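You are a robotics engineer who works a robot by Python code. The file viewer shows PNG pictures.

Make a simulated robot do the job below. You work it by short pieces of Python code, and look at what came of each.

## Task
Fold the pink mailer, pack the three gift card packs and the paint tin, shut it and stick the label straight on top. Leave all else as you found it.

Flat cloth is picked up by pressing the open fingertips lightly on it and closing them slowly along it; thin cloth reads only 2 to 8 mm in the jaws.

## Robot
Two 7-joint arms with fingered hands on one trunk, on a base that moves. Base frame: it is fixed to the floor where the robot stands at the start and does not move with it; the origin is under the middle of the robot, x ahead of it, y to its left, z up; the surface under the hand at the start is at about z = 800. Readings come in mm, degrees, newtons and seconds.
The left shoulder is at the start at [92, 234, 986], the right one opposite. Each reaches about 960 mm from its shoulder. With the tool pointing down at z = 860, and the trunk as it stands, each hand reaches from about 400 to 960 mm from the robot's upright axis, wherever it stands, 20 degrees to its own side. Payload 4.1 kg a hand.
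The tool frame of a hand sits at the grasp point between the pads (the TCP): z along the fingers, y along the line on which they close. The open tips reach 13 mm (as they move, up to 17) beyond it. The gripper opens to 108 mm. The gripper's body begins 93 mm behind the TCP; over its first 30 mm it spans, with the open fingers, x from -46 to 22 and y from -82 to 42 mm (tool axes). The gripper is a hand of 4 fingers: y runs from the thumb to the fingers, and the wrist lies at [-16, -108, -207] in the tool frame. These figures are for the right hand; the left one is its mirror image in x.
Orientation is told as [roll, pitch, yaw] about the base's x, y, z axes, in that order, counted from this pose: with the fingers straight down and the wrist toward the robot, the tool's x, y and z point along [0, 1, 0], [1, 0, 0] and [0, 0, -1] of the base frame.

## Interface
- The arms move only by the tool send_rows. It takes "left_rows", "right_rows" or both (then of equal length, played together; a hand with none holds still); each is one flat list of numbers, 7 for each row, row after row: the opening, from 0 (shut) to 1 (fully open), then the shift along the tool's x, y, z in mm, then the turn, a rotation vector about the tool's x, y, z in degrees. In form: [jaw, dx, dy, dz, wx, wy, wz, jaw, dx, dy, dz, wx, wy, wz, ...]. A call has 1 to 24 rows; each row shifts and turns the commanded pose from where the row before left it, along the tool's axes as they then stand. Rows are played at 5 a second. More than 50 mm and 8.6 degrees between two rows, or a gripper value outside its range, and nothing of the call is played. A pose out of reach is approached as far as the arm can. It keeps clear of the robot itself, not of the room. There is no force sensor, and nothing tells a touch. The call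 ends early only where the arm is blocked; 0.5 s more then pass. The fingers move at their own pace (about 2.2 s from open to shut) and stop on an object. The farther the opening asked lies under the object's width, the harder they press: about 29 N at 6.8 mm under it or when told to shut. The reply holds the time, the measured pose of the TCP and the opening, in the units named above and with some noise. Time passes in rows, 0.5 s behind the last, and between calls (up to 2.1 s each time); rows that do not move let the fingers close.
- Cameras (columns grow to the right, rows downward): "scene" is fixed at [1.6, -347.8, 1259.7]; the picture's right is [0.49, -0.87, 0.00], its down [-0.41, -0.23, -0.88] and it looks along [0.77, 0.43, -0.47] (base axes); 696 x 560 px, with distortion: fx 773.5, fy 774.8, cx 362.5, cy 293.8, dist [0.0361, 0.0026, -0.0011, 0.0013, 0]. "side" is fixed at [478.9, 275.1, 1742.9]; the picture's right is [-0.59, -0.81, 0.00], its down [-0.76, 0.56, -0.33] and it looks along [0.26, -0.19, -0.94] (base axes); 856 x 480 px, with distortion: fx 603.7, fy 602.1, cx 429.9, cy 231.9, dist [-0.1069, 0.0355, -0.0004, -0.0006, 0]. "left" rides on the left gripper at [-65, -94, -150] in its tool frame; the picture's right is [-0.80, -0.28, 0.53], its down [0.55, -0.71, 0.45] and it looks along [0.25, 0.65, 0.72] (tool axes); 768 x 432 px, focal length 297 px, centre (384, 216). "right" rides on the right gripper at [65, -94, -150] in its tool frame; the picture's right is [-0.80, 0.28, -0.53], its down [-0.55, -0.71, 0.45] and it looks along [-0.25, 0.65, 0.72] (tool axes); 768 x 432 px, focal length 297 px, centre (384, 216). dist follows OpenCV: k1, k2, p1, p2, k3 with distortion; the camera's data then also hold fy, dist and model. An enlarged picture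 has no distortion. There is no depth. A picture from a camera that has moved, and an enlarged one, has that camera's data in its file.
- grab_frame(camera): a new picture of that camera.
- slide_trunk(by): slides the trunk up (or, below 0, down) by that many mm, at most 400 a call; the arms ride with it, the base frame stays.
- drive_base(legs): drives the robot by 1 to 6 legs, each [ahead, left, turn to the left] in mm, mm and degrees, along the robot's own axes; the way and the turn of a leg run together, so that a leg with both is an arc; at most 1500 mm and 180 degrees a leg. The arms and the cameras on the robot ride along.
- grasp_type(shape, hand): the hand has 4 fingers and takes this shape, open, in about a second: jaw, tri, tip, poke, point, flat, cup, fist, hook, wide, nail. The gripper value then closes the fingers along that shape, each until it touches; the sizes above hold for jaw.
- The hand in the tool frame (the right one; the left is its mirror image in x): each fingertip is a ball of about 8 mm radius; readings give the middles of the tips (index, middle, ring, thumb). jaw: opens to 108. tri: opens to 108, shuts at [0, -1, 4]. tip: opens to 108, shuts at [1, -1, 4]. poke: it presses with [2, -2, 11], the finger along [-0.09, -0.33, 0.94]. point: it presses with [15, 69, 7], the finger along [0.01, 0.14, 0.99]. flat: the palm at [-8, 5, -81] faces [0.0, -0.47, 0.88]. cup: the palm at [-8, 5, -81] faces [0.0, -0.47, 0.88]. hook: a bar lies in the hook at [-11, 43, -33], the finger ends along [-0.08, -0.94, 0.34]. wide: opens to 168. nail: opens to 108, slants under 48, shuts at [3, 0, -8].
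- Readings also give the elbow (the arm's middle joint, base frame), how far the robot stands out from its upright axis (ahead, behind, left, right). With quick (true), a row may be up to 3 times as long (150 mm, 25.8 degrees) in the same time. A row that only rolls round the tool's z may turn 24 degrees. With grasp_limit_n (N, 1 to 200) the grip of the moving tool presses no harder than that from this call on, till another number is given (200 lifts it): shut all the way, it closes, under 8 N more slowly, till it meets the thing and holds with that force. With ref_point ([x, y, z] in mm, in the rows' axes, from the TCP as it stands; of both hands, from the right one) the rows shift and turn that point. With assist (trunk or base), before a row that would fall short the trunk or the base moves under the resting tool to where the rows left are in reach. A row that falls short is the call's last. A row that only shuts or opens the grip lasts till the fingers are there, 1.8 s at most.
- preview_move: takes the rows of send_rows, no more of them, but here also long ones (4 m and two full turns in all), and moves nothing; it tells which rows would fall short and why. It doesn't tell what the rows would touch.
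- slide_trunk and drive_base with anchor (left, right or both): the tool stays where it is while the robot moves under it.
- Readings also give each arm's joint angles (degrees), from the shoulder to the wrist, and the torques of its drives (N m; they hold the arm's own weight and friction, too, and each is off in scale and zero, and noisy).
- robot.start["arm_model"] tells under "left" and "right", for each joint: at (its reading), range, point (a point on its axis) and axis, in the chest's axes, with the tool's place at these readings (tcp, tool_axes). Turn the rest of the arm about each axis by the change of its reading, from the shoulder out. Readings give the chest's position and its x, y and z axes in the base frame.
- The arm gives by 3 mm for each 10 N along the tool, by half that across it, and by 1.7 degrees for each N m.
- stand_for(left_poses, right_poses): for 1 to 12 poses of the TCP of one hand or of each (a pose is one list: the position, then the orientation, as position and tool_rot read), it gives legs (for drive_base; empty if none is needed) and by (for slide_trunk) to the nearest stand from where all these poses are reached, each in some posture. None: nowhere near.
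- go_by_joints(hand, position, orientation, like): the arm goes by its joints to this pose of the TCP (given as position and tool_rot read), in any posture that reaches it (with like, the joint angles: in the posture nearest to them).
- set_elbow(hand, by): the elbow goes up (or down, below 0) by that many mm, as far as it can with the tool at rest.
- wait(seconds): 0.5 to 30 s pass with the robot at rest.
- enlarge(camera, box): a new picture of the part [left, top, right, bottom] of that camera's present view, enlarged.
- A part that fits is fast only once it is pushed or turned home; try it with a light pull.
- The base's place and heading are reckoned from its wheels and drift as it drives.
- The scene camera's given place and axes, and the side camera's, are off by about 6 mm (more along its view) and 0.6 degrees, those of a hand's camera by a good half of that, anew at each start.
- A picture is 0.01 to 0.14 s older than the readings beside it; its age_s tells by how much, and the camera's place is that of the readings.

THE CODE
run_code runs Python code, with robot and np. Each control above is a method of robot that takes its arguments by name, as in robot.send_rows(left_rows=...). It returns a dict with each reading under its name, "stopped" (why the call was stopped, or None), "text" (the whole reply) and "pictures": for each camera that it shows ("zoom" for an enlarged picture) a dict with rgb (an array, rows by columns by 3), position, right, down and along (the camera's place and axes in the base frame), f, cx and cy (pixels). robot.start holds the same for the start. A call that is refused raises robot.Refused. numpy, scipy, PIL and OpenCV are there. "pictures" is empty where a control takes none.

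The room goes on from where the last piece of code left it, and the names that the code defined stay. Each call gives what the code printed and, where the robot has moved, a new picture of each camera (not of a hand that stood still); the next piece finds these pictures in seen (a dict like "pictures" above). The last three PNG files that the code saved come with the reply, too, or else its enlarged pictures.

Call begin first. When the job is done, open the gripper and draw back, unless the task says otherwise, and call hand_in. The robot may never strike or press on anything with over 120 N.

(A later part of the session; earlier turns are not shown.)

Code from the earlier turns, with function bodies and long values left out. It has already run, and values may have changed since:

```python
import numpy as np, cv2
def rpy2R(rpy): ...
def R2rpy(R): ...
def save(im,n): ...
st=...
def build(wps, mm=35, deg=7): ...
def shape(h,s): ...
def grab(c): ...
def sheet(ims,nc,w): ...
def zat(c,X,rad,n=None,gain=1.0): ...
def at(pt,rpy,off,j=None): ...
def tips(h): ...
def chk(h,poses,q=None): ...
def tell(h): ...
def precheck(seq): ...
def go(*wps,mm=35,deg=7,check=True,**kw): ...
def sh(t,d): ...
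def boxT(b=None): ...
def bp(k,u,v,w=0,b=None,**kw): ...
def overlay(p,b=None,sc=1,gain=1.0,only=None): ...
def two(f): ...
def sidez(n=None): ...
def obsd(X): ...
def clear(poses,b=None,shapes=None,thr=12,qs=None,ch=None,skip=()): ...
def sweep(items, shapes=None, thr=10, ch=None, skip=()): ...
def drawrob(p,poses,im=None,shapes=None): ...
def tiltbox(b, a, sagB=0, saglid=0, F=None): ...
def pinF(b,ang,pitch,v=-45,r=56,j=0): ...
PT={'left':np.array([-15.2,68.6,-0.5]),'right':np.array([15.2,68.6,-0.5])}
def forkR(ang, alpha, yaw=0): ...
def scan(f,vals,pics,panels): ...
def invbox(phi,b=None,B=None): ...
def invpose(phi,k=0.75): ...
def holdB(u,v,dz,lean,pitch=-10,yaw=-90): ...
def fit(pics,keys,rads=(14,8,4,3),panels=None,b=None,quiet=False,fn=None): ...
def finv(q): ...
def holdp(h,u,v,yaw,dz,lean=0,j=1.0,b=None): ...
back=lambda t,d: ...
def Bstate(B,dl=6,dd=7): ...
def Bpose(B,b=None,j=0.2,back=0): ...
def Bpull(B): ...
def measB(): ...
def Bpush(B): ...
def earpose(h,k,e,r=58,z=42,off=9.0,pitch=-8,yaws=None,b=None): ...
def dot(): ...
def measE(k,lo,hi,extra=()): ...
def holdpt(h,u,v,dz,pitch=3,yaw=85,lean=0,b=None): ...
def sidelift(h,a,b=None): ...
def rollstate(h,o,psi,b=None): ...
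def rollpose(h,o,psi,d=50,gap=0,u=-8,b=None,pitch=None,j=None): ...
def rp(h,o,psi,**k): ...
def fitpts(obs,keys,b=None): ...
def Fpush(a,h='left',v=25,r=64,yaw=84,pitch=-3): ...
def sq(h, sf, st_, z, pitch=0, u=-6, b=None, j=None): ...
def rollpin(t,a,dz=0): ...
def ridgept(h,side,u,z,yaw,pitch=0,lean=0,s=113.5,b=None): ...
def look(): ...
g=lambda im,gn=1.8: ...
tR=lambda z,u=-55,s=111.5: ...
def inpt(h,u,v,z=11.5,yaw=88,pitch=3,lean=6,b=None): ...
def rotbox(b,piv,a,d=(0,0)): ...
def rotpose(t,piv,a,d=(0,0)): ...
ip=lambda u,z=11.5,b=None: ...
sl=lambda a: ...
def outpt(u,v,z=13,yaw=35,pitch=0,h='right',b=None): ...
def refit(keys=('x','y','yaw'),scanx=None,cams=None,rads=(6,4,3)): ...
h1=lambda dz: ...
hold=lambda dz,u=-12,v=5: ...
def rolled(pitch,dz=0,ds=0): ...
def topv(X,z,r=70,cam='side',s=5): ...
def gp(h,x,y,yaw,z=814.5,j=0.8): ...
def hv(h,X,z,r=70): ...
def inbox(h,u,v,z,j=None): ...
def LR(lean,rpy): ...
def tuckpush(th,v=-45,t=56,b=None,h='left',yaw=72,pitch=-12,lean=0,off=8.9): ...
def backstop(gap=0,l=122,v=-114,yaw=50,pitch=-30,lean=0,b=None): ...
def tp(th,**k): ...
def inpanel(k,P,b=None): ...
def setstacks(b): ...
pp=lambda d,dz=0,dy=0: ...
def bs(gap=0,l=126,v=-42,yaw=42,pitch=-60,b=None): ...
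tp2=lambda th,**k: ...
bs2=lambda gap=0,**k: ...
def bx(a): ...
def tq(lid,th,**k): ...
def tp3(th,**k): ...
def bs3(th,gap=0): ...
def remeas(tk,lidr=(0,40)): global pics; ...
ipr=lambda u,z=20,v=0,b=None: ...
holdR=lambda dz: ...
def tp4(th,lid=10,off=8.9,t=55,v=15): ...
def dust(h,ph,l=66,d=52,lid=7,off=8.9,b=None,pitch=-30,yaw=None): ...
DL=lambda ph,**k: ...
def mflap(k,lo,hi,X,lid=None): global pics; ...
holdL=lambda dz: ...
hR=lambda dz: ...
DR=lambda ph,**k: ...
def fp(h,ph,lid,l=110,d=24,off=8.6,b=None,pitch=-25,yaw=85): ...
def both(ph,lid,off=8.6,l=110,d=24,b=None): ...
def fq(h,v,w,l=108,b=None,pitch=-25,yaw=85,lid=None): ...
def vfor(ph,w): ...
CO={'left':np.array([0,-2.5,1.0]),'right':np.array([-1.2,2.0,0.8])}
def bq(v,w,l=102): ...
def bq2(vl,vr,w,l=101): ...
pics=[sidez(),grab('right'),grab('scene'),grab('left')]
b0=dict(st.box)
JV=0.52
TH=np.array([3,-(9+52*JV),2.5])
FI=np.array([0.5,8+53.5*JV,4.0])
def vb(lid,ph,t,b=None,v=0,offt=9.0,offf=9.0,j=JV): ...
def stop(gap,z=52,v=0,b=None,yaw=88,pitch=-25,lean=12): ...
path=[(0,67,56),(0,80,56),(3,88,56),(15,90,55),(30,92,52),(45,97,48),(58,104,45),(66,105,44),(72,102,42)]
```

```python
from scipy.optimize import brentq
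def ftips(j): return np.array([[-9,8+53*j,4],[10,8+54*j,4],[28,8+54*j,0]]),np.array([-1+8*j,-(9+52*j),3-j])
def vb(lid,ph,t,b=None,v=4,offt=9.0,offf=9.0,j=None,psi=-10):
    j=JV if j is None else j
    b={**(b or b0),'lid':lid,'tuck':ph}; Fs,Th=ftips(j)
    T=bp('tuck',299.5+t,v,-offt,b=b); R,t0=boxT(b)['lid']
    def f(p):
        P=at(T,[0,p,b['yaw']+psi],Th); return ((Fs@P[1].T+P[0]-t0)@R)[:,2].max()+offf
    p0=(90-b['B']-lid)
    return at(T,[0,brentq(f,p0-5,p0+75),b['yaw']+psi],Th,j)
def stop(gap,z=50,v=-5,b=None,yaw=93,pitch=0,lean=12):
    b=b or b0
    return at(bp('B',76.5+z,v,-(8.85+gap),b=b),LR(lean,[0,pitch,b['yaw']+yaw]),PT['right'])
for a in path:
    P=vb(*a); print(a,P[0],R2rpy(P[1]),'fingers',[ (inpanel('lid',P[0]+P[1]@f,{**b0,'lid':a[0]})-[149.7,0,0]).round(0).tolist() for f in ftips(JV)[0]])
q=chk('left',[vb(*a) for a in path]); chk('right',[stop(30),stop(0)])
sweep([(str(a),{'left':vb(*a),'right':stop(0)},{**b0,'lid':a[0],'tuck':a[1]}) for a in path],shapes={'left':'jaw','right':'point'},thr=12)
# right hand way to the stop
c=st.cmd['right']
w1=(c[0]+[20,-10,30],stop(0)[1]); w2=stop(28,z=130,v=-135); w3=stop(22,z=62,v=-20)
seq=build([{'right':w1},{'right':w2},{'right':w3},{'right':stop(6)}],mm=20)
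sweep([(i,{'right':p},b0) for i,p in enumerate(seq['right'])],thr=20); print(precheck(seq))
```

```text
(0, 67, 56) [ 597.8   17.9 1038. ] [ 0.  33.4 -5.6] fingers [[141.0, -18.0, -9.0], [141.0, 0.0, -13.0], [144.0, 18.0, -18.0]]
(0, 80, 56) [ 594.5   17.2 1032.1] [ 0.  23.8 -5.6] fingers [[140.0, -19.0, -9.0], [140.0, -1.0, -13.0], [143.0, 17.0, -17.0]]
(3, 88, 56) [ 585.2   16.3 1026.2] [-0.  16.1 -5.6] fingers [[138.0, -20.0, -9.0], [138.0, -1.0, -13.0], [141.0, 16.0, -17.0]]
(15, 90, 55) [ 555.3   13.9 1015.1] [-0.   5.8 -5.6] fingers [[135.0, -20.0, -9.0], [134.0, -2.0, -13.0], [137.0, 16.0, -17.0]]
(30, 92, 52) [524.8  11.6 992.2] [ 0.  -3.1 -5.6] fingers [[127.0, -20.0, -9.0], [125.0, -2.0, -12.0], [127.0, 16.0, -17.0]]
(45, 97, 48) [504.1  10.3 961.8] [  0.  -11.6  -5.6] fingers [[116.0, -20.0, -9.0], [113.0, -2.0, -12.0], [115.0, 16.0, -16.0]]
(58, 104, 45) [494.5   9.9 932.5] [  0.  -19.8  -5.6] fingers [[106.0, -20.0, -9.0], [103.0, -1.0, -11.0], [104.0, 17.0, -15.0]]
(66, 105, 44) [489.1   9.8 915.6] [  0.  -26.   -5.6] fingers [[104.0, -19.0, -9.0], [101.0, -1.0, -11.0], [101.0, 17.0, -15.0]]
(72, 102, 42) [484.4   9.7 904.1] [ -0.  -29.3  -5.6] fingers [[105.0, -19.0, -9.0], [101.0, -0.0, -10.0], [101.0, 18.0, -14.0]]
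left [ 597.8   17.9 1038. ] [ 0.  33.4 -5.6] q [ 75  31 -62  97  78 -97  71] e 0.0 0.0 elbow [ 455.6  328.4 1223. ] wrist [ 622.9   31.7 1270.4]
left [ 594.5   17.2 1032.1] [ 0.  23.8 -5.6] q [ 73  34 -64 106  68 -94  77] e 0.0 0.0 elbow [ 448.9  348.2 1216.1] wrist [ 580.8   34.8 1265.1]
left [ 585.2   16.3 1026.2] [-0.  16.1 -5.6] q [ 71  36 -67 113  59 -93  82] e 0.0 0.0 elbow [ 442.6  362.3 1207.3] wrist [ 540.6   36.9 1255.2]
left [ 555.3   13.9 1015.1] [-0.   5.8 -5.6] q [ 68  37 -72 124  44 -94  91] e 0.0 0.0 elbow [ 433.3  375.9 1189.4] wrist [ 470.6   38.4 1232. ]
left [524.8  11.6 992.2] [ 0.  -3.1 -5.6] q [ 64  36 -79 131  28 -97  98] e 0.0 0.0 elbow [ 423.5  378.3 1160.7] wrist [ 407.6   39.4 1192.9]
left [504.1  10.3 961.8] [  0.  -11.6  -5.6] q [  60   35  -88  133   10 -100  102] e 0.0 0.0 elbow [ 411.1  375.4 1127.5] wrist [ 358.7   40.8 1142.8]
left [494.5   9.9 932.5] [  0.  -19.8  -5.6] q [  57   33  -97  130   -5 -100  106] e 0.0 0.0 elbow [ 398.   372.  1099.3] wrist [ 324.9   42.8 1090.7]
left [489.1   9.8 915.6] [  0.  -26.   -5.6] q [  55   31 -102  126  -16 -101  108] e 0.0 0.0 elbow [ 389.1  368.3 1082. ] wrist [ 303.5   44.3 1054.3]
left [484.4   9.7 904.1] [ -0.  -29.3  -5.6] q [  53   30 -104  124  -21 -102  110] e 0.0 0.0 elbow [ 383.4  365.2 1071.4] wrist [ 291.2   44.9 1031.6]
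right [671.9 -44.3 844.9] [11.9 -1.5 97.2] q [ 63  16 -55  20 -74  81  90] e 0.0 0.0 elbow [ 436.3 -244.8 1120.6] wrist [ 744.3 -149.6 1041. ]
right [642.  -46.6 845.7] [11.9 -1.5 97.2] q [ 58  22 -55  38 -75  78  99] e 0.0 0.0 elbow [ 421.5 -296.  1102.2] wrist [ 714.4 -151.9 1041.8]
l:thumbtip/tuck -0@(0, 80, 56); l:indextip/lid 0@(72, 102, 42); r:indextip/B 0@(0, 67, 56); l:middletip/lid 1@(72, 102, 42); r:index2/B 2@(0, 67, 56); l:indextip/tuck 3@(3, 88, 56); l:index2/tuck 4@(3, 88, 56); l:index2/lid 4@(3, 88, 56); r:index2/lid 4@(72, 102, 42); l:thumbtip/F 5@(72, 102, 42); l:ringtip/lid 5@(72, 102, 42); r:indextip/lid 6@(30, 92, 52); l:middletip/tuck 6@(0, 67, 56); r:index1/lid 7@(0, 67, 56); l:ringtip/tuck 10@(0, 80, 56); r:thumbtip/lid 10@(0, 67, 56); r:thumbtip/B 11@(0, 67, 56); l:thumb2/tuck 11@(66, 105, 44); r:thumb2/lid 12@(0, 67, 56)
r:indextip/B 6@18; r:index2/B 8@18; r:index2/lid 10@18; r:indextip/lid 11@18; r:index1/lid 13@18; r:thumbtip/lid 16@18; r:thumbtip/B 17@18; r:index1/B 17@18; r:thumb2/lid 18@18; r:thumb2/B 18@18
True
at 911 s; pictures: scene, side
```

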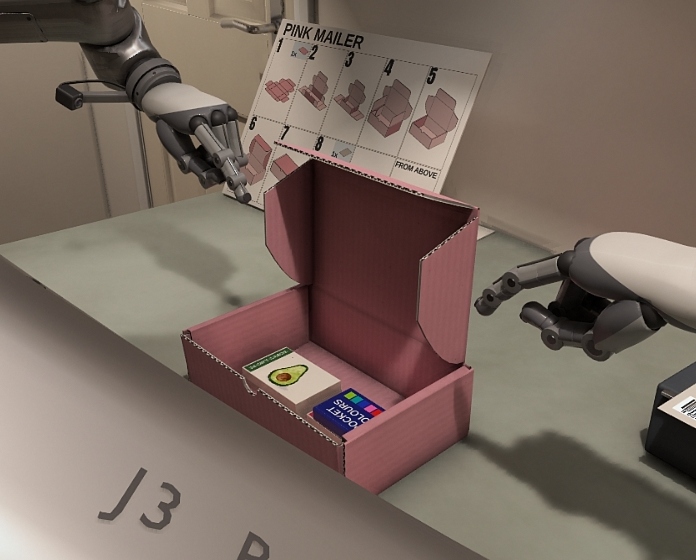

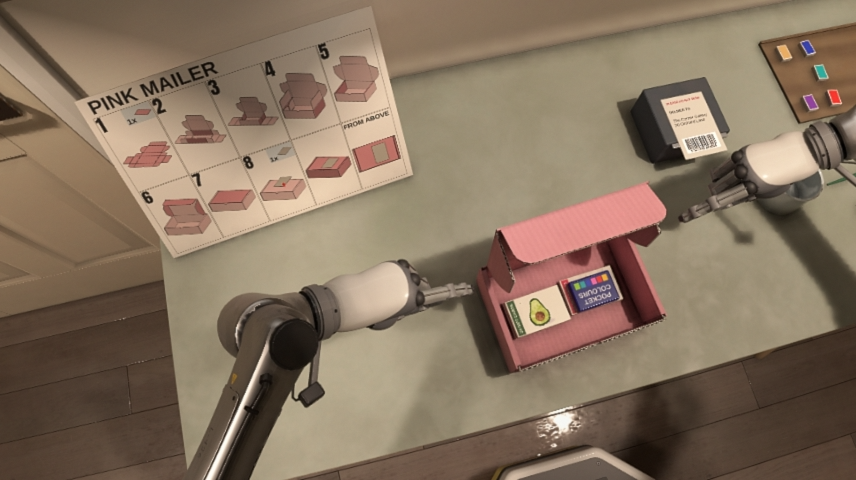

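```python
JV=0.55
def vb2(lid,ph,t,**k): return vb(lid,ph,t,psi=np.interp(lid,[0,60],[0,-8]),**k)
go({'right':w1},{'right':w2},{'right':w3},{'right':stop(5),'mm':8},mm=25)
c=st.cmd['left']
l1=(np.array([520,240,1050.]),rpy2R([0,-10,-55]))
go({'left':l1})
shape('left','jaw')
P0=vb2(0,67,55); pre=(P0[0]-P0[1][:,2]*45,P0[1],JV)
l2=(np.array([560,110,1085.]),rpy2R([0,15,-20]),JV)
seq=build([{'left':l2},{'left':pre}],mm=20)
sweep([(i,{'left':p,'right':st.cmd['right']},b0) for i,p in enumerate(seq['left'])],thr=20,skip=('B',))
go({'left':l2},{'left':pre},grasp_limit_n=200)
tell('left'); print(ftips(JV))
pics=refit(('x','y','yaw','lid','tuck'))
save(sheet([overlay(p) for p in pics],2,800),'a.png')
```

```text
right t=916.3 pos [647.9 -46.3 844. ] rpy [12.  -1.5 97.1] err [ 1.  -0.1 -1.5] 0.2deg w 103.7 q [ 58  22 -56  37 -75  78  99]
left t=917.8 pos [ 519.5  245.2 1050.8] rpy [  0.3 -10.  -54.8] err [-0.5  5.2  0.8] 0.4deg w 103.7 q [ 35  83 -40 136  77 -41   8]
left jaw [[-8.9, 62.5, 4.0], [9.8, 52.9, 4.8], [27.1, 52.0, 1.8], [7.6, -58.2, 2.7]]
r:index2/lid 9@0; r:indextip/lid 10@0; r:index1/lid 12@0; l:indextip/tuck 14@4; r:thumbtip/lid 15@0; r:thumb2/lid 17@0; r:palm/lid 20@0; r:thumb1/lid 20@0
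left t=922.0 pos [ 628.9   27.3 1064.3] rpy [-0.  42.   4.5] err [ 1.4  2.  -1.4] 0.3deg w 59.1 q [  80   30  -61   84   88 -100   72]
left err [ 1.4  2.  -1.4] tips tool [[-7.5, 37.1, 4.2], [11.1, 37.0, 3.5], [27.0, 39.0, -0.6], [3.9, -37.4, 3.1]] 
    W [[654.2, 21.8, 1036.4], [653.1, 40.4, 1036.9], [656.1, 56.6, 1038.6], [598.8, 28.9, 1087.0]]
(array([[-9. , 37.2,  4. ],
       [10. , 37.7,  4. ],
       [28. , 37.7,  0. ]]), array([  3.4, -37.6,   2.5]))
fit {'x': 531.6, 'y': 18.4, 'yaw': 4.3, 'lid': -0.4, 'tuck': 63.8} n 721 med 0.75 {'lid': 31, 'tuck': 48}
at 922 s; pictures: scene, right, left, side, a.png
```

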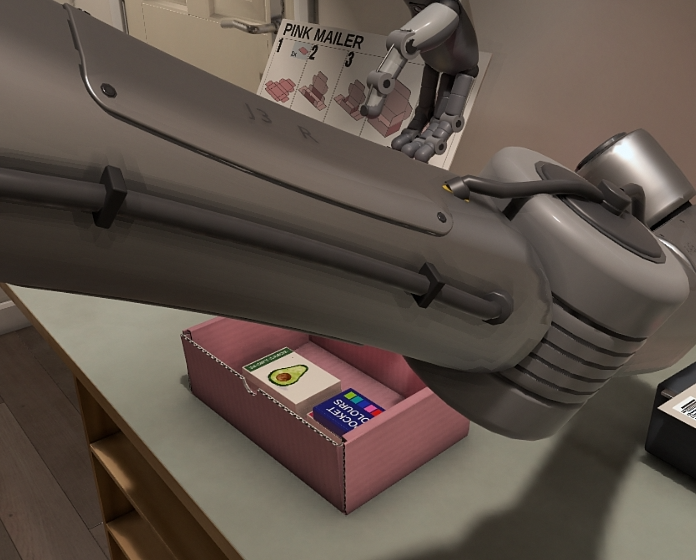

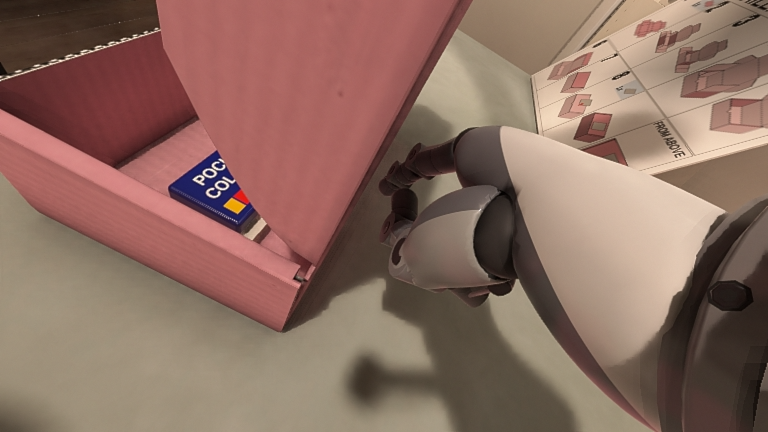

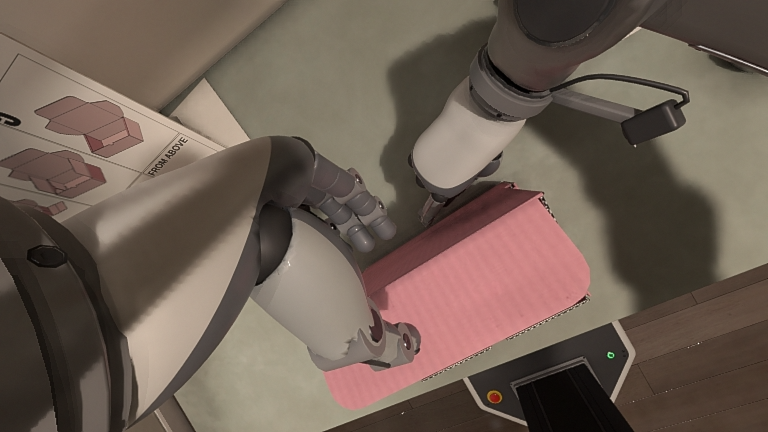

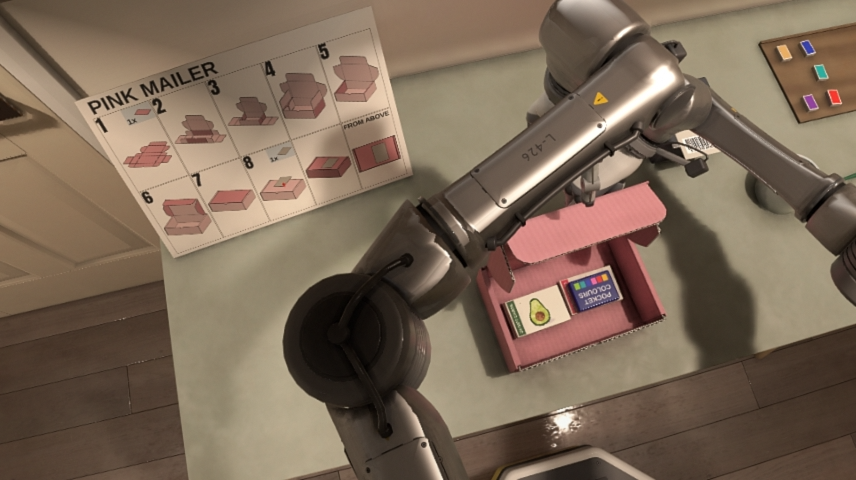

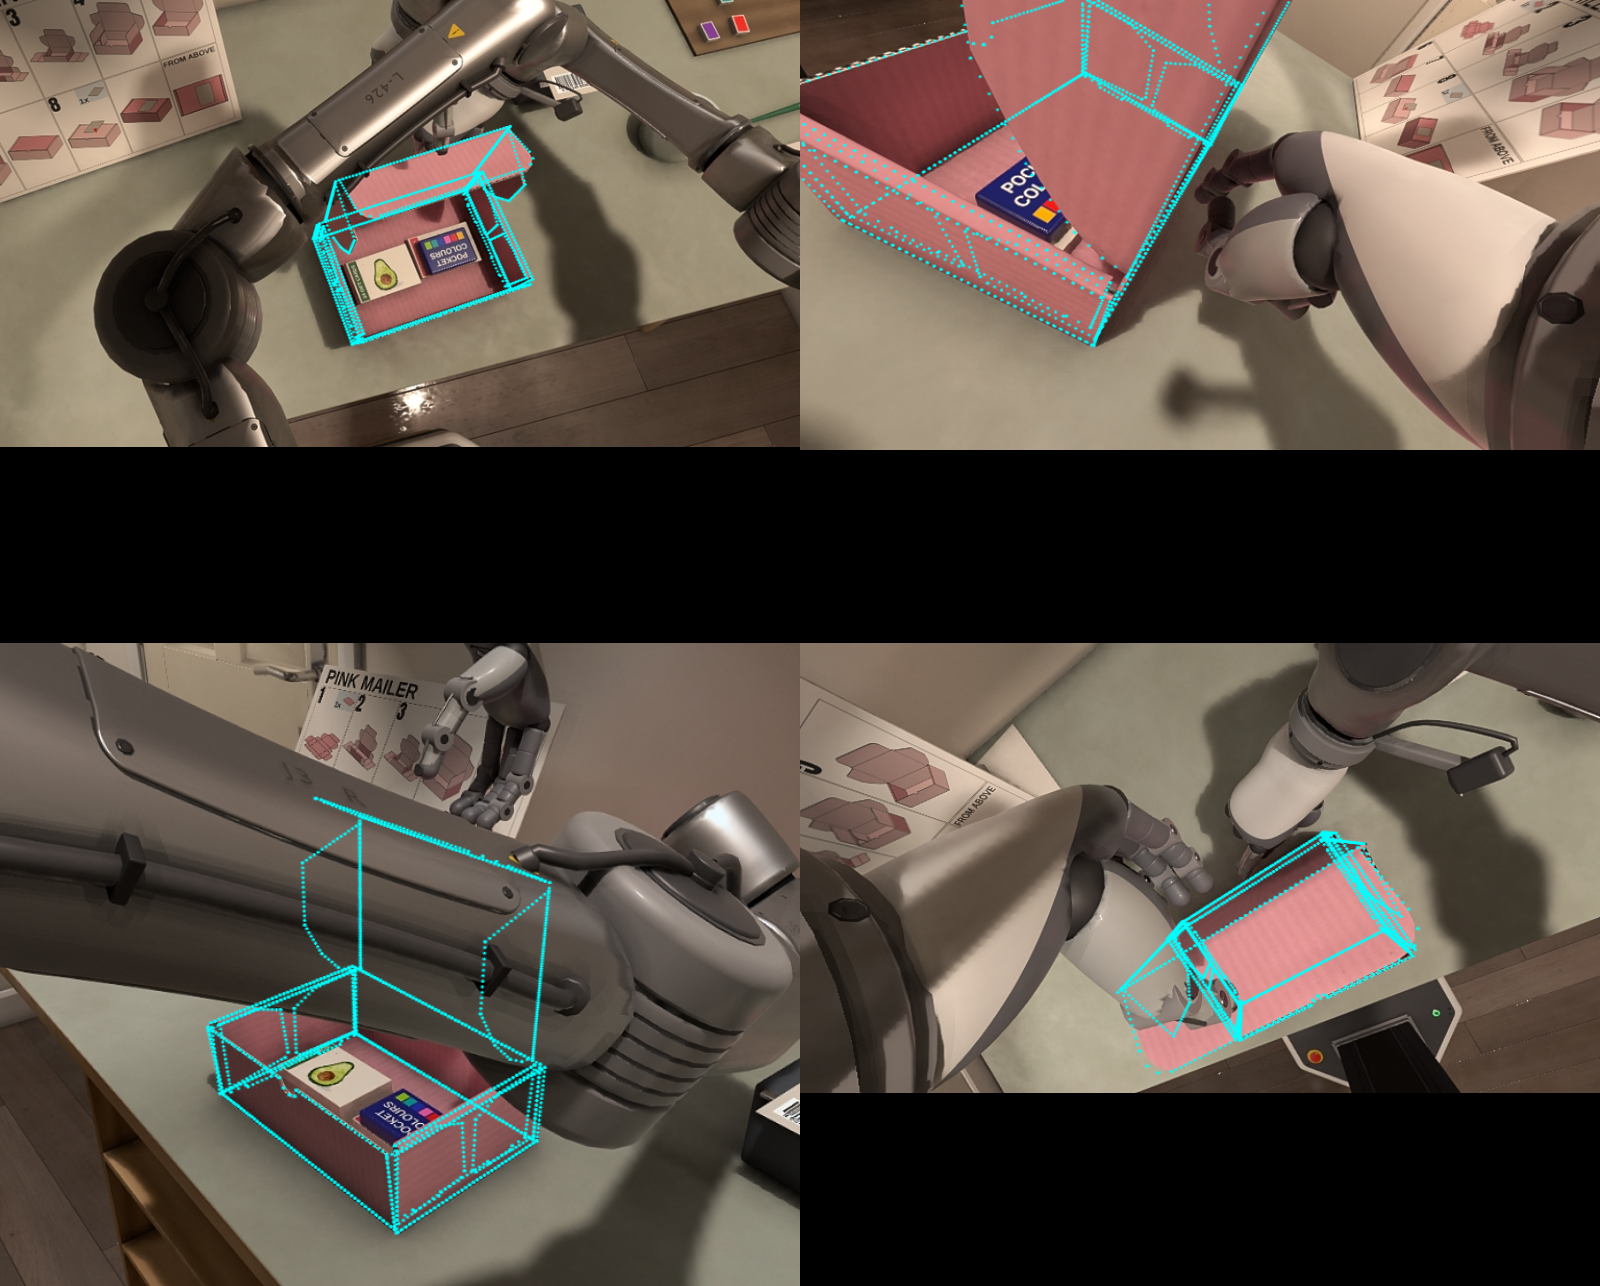

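```python
b0={**b0,'x':531.7,'y':18.0,'yaw':4.35}
CL=np.array([-1.0,-2.0,1.4])
def vpath(pts,step=3):
    out=[]
    for a,c in zip(pts[:-1],pts[1:]):
        a=np.array(a,float);c=np.array(c,float);n=max(1,int(np.ceil(max(abs(c[0]-a[0])/step,abs(c[1]-a[1])/5))))
        out+=[{'left':sh(vb2(*(a+(c-a)*k/n)),CL)} for k in range(1,n+1)]
    return out
go({'left':sh(vb2(0,62,55,offf=12),CL),'right':sh(stop(1.0),[-1,0,1]),'mm':10})
go(*vpath([(0,62,55),(0,78,55),(4,87,55),(15,89,54),(22,90,53)],step=2.5))
st.box={**b0,'lid':22,'tuck':90}
pics=refit(('x','y','yaw','lid','tuck'))
tp=tips('left'); print('thumb',inpanel('tuck',tp[3])-[299.5,0,0],'fingers',[inpanel('lid',t)-[149.7,0,0] for t in tp[:3]])
save(sheet([overlay(p) for p in pics],2,800),'a.png')
```

```text
left t=924.0 pos [ 600.8   21.4 1035.5] rpy [ 0.7 41.6  4.9] err [ 1.3 -0.  -2.1] 0.5deg w 59.1 q [ 76  31 -62  91  86 -99  77]
right t=924.0 pos [643.7 -48.7 845.8] rpy [12.  -1.5 97.2] err [ 1.9 -2.2 -0.9] 0.1deg w 103.7 q [ 57  23 -53  40 -78  78 100]
left t=927.2 pos [ 542.9   15.  1000.6] rpy [ 0.  11.7  1.7] err [ 1.6 -0.1 -0.6] 0.4deg w 58.5 q [ 70  37 -73 124  51 -96  99]
fit {'x': 531.6, 'y': 17.7, 'yaw': 4.4, 'lid': 22.3, 'tuck': 84.3} n 512 med 1.23 {'lid': 19, 'tuck': 38}
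thumb [52.2  2.5 -4.1] fingers [array([118.5, -12.3, -10.2]), array([118.8,   6.3, -11.3]), array([120.9,  22. , -15.9])]
at 927 s; pictures: scene, right, left, side, a.png
```

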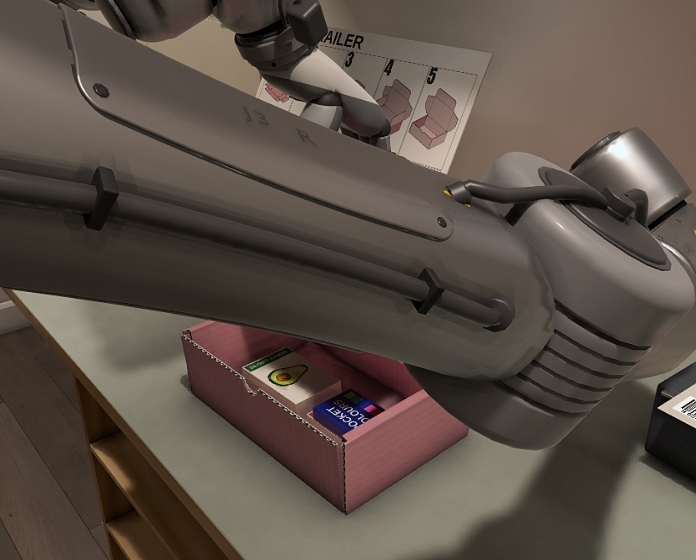

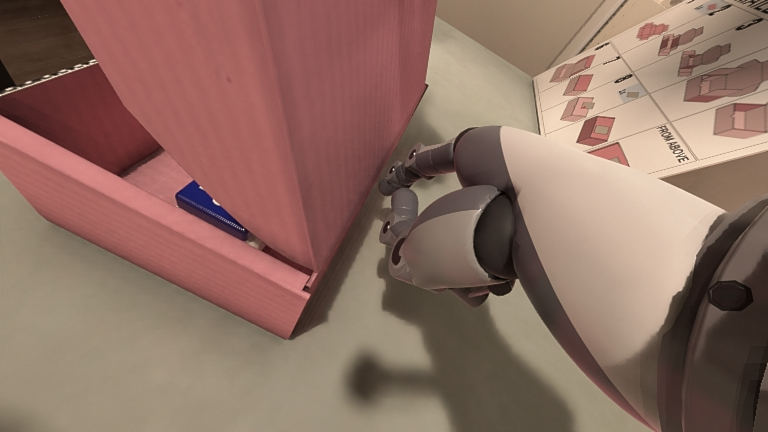

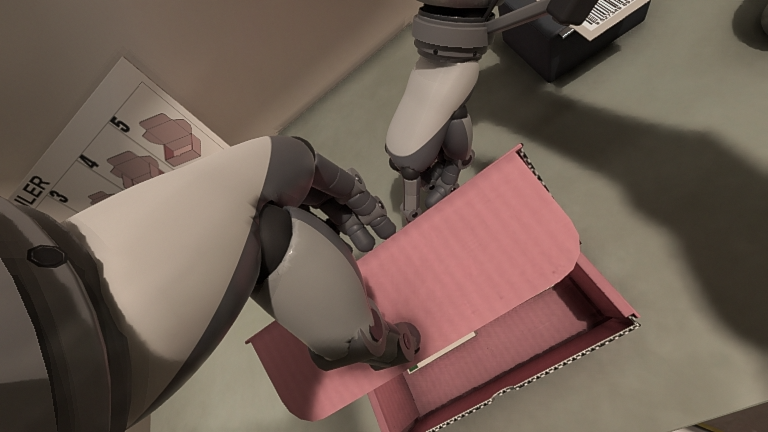

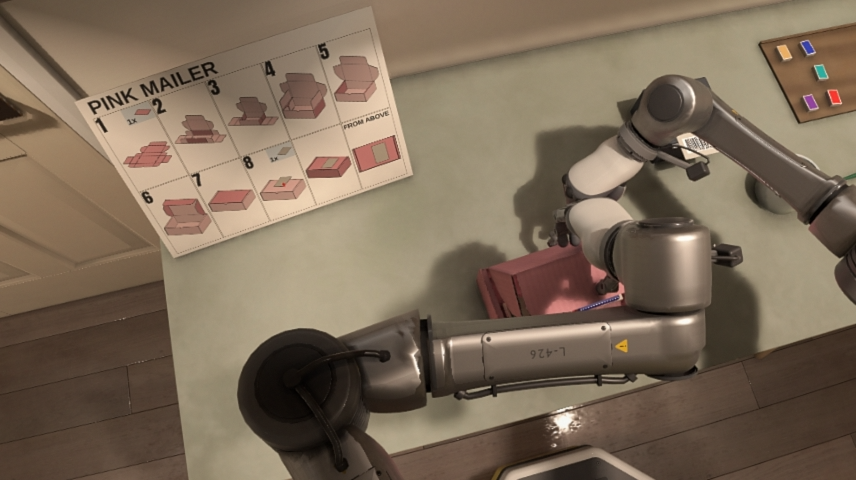

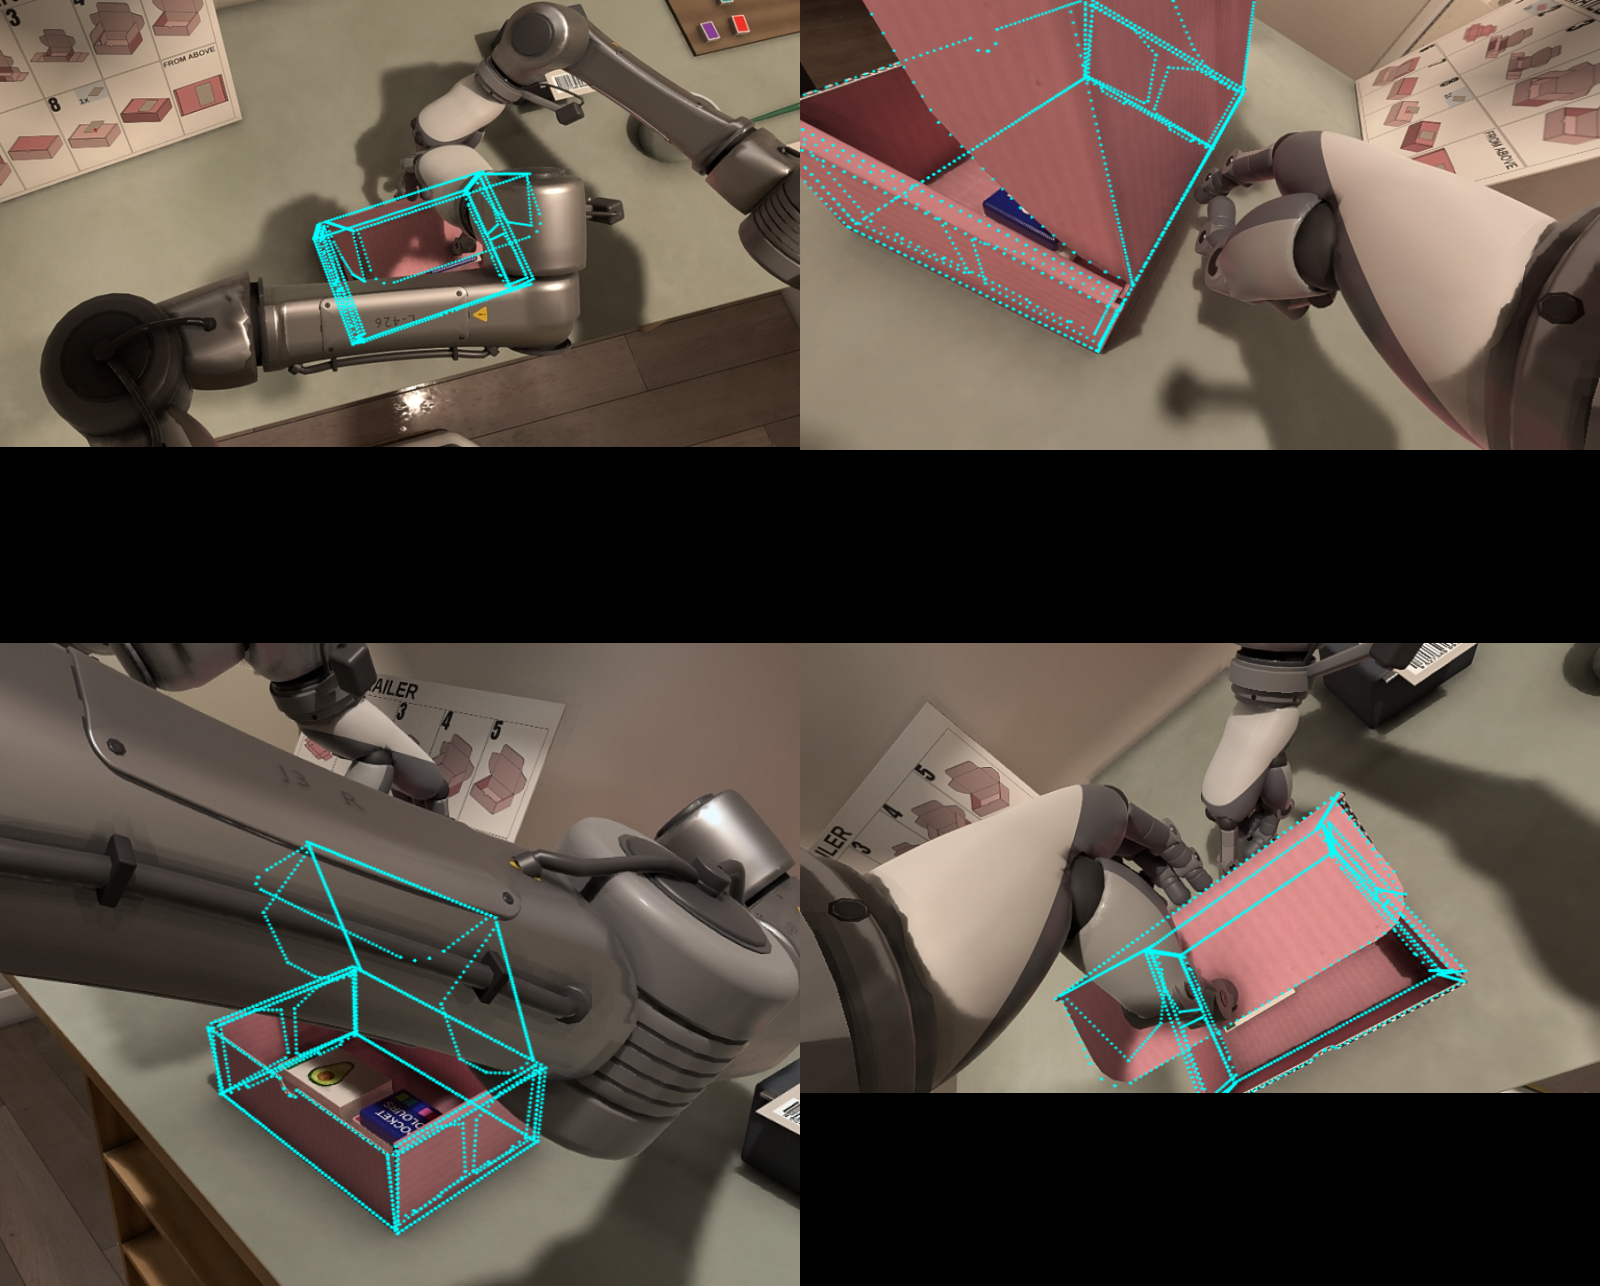

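```python
z1=zat('side',bp('floor',45,105,75),55)
go(*vpath([(22,90,53),(30,92,52),(40,95,49)],step=2.5))
st.box={**b0,'lid':40,'tuck':95}
pics=refit(('x','y','yaw','lid','tuck','dR'))
tp=tips('left'); print('thumb',inpanel('tuck',tp[3])-[299.5,0,0],'fingers',[inpanel('lid',t)-[149.7,0,0] for t in tp[:3]])
z2=zat('side',bp('floor',45,105,75),55); z3=zat('scene',bp('floor',0,105,75),90)
save(sheet([g(z1['rgb'],1.5),g(z2['rgb'],1.5),g(z3['rgb'],1.5),overlay(pics[3])],2,800),'a.png')
```

```text
left t=929.3 pos [513.1  12.9 971.2] rpy [ 0.2 -2.6 -0.7] err [1.5 1.5 0.9] 0.4deg w 60.5 q [  66   35  -85  132   28 -100  107]
fit {'x': 530.4, 'y': 17.7, 'yaw': 4.0, 'lid': 38.7, 'tuck': -86.2, 'dR': 87.1} n 615 med 1.21 {'lid': 32, 'tuck': 12, 'dR': 10}
thumb [-50.6   4.1   7.6] fingers [array([111. , -13.8,  -9.3]), array([110.7,   4.7, -10.8]), array([112.2,  20.4, -15.9])]
at 929 s; pictures: scene, left, side, a.png
```

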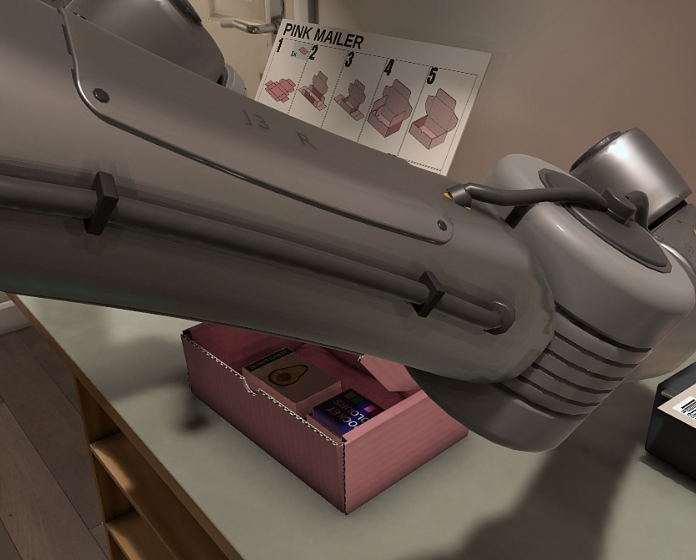

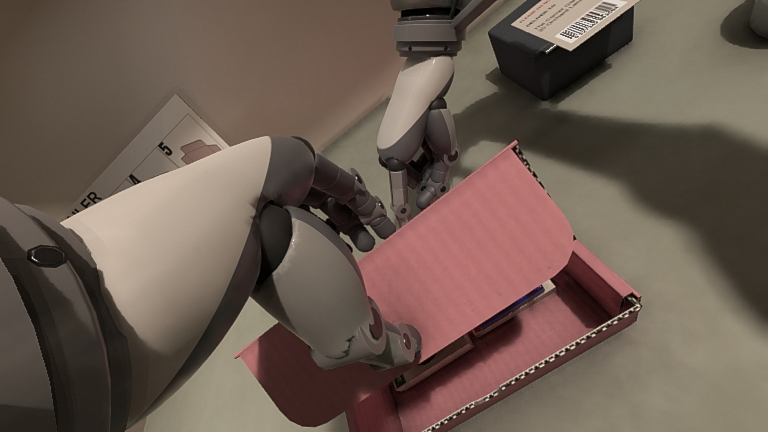

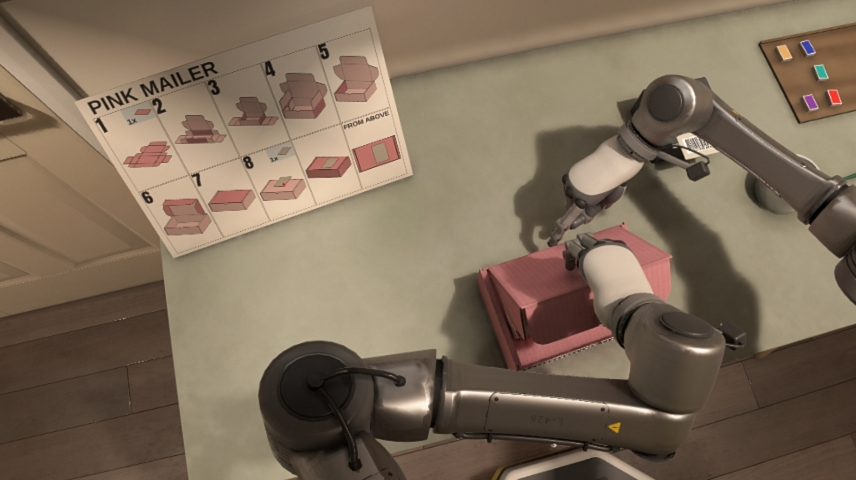

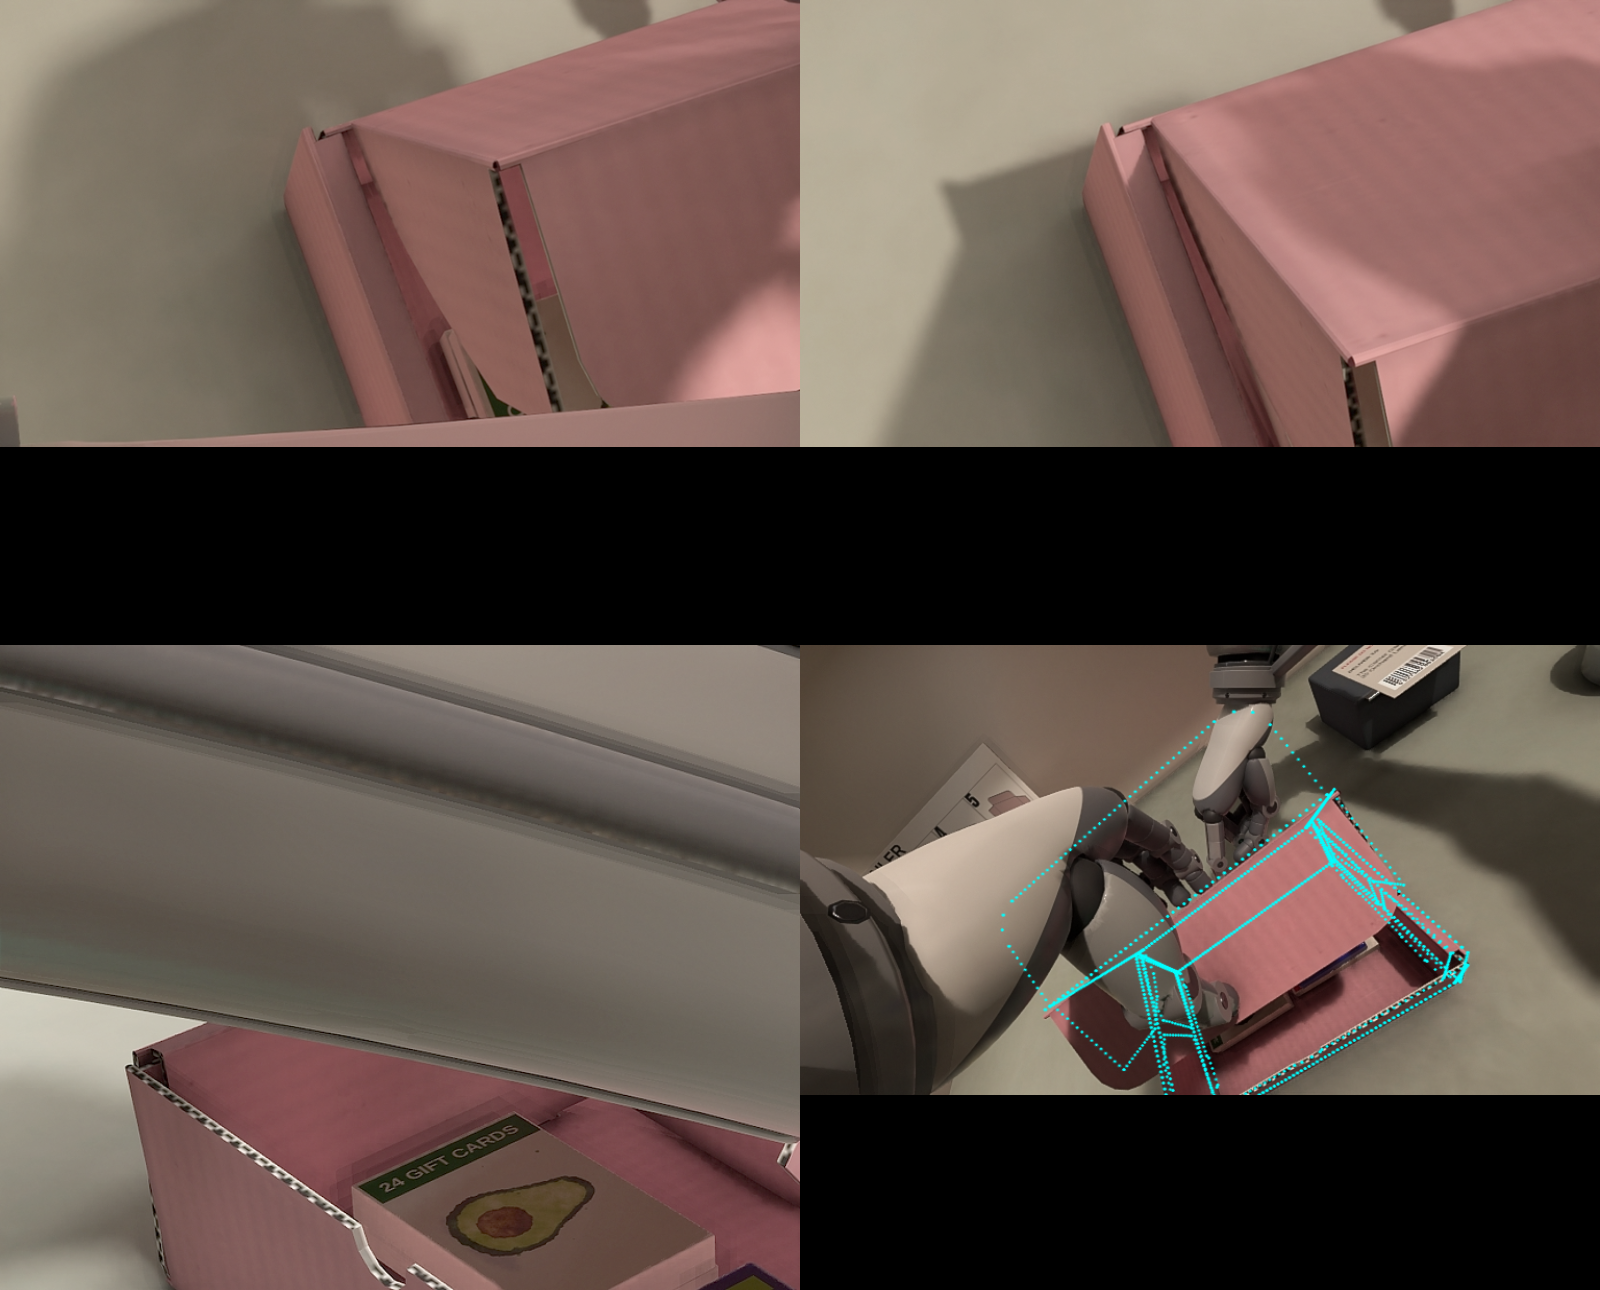

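```python
go(*vpath([(40,95,49),(50,98,46),(60,101,44)],step=2.5))
st.box={**b0,'lid':60,'tuck':101}
pics=[sidez(),grab('right'),zat('scene',bp('floor',-60,0,75),100),grab('left')]
fit(pics,['x','y','yaw','lid'],rads=(8,5,3),panels=['F','oL','oR','lid','rL','rR'])
scan(lambda a:{**st.box,'tuck':a},np.arange(85,115),pics,['tuck'])
tp=tips('left'); print('thumb',inpanel('tuck',tp[3])-[299.5,0,0],'fingers',[inpanel('lid',t)-[149.7,0,0] for t in tp[:3]])
print('tip',inpanel('floor',bp('tuck',367,0,0)))
save(sheet([overlay(p,gain=1.4) for p in pics],2,800),'a.png'); save(g(pics[2]['rgb'],1.5),'b.png')
```

```text
left t=931.3 pos [492.5  10.  930.9] rpy [  0.3 -17.1  -3.3] err [0.  1.4 1.1] 0.5deg w 60.8 q [  61   32  -99  131    1 -103  112]
fit {'x': 532.7, 'y': 17.7, 'yaw': 3.8, 'lid': 58.1} n 305 med 0.76 {'lid': 37}
scan 95 2.92 vs 2.11
thumb [49.3  3.9 -6.3] fingers [array([103.8, -17.1,  -7.8]), array([103.3,   1.8,  -8.2]), array([103.7,  17.5, -13.5])]
tip [-78.6  -0.   96.6]
at 931 s; pictures: scene, left, side, a.png, b.png
```

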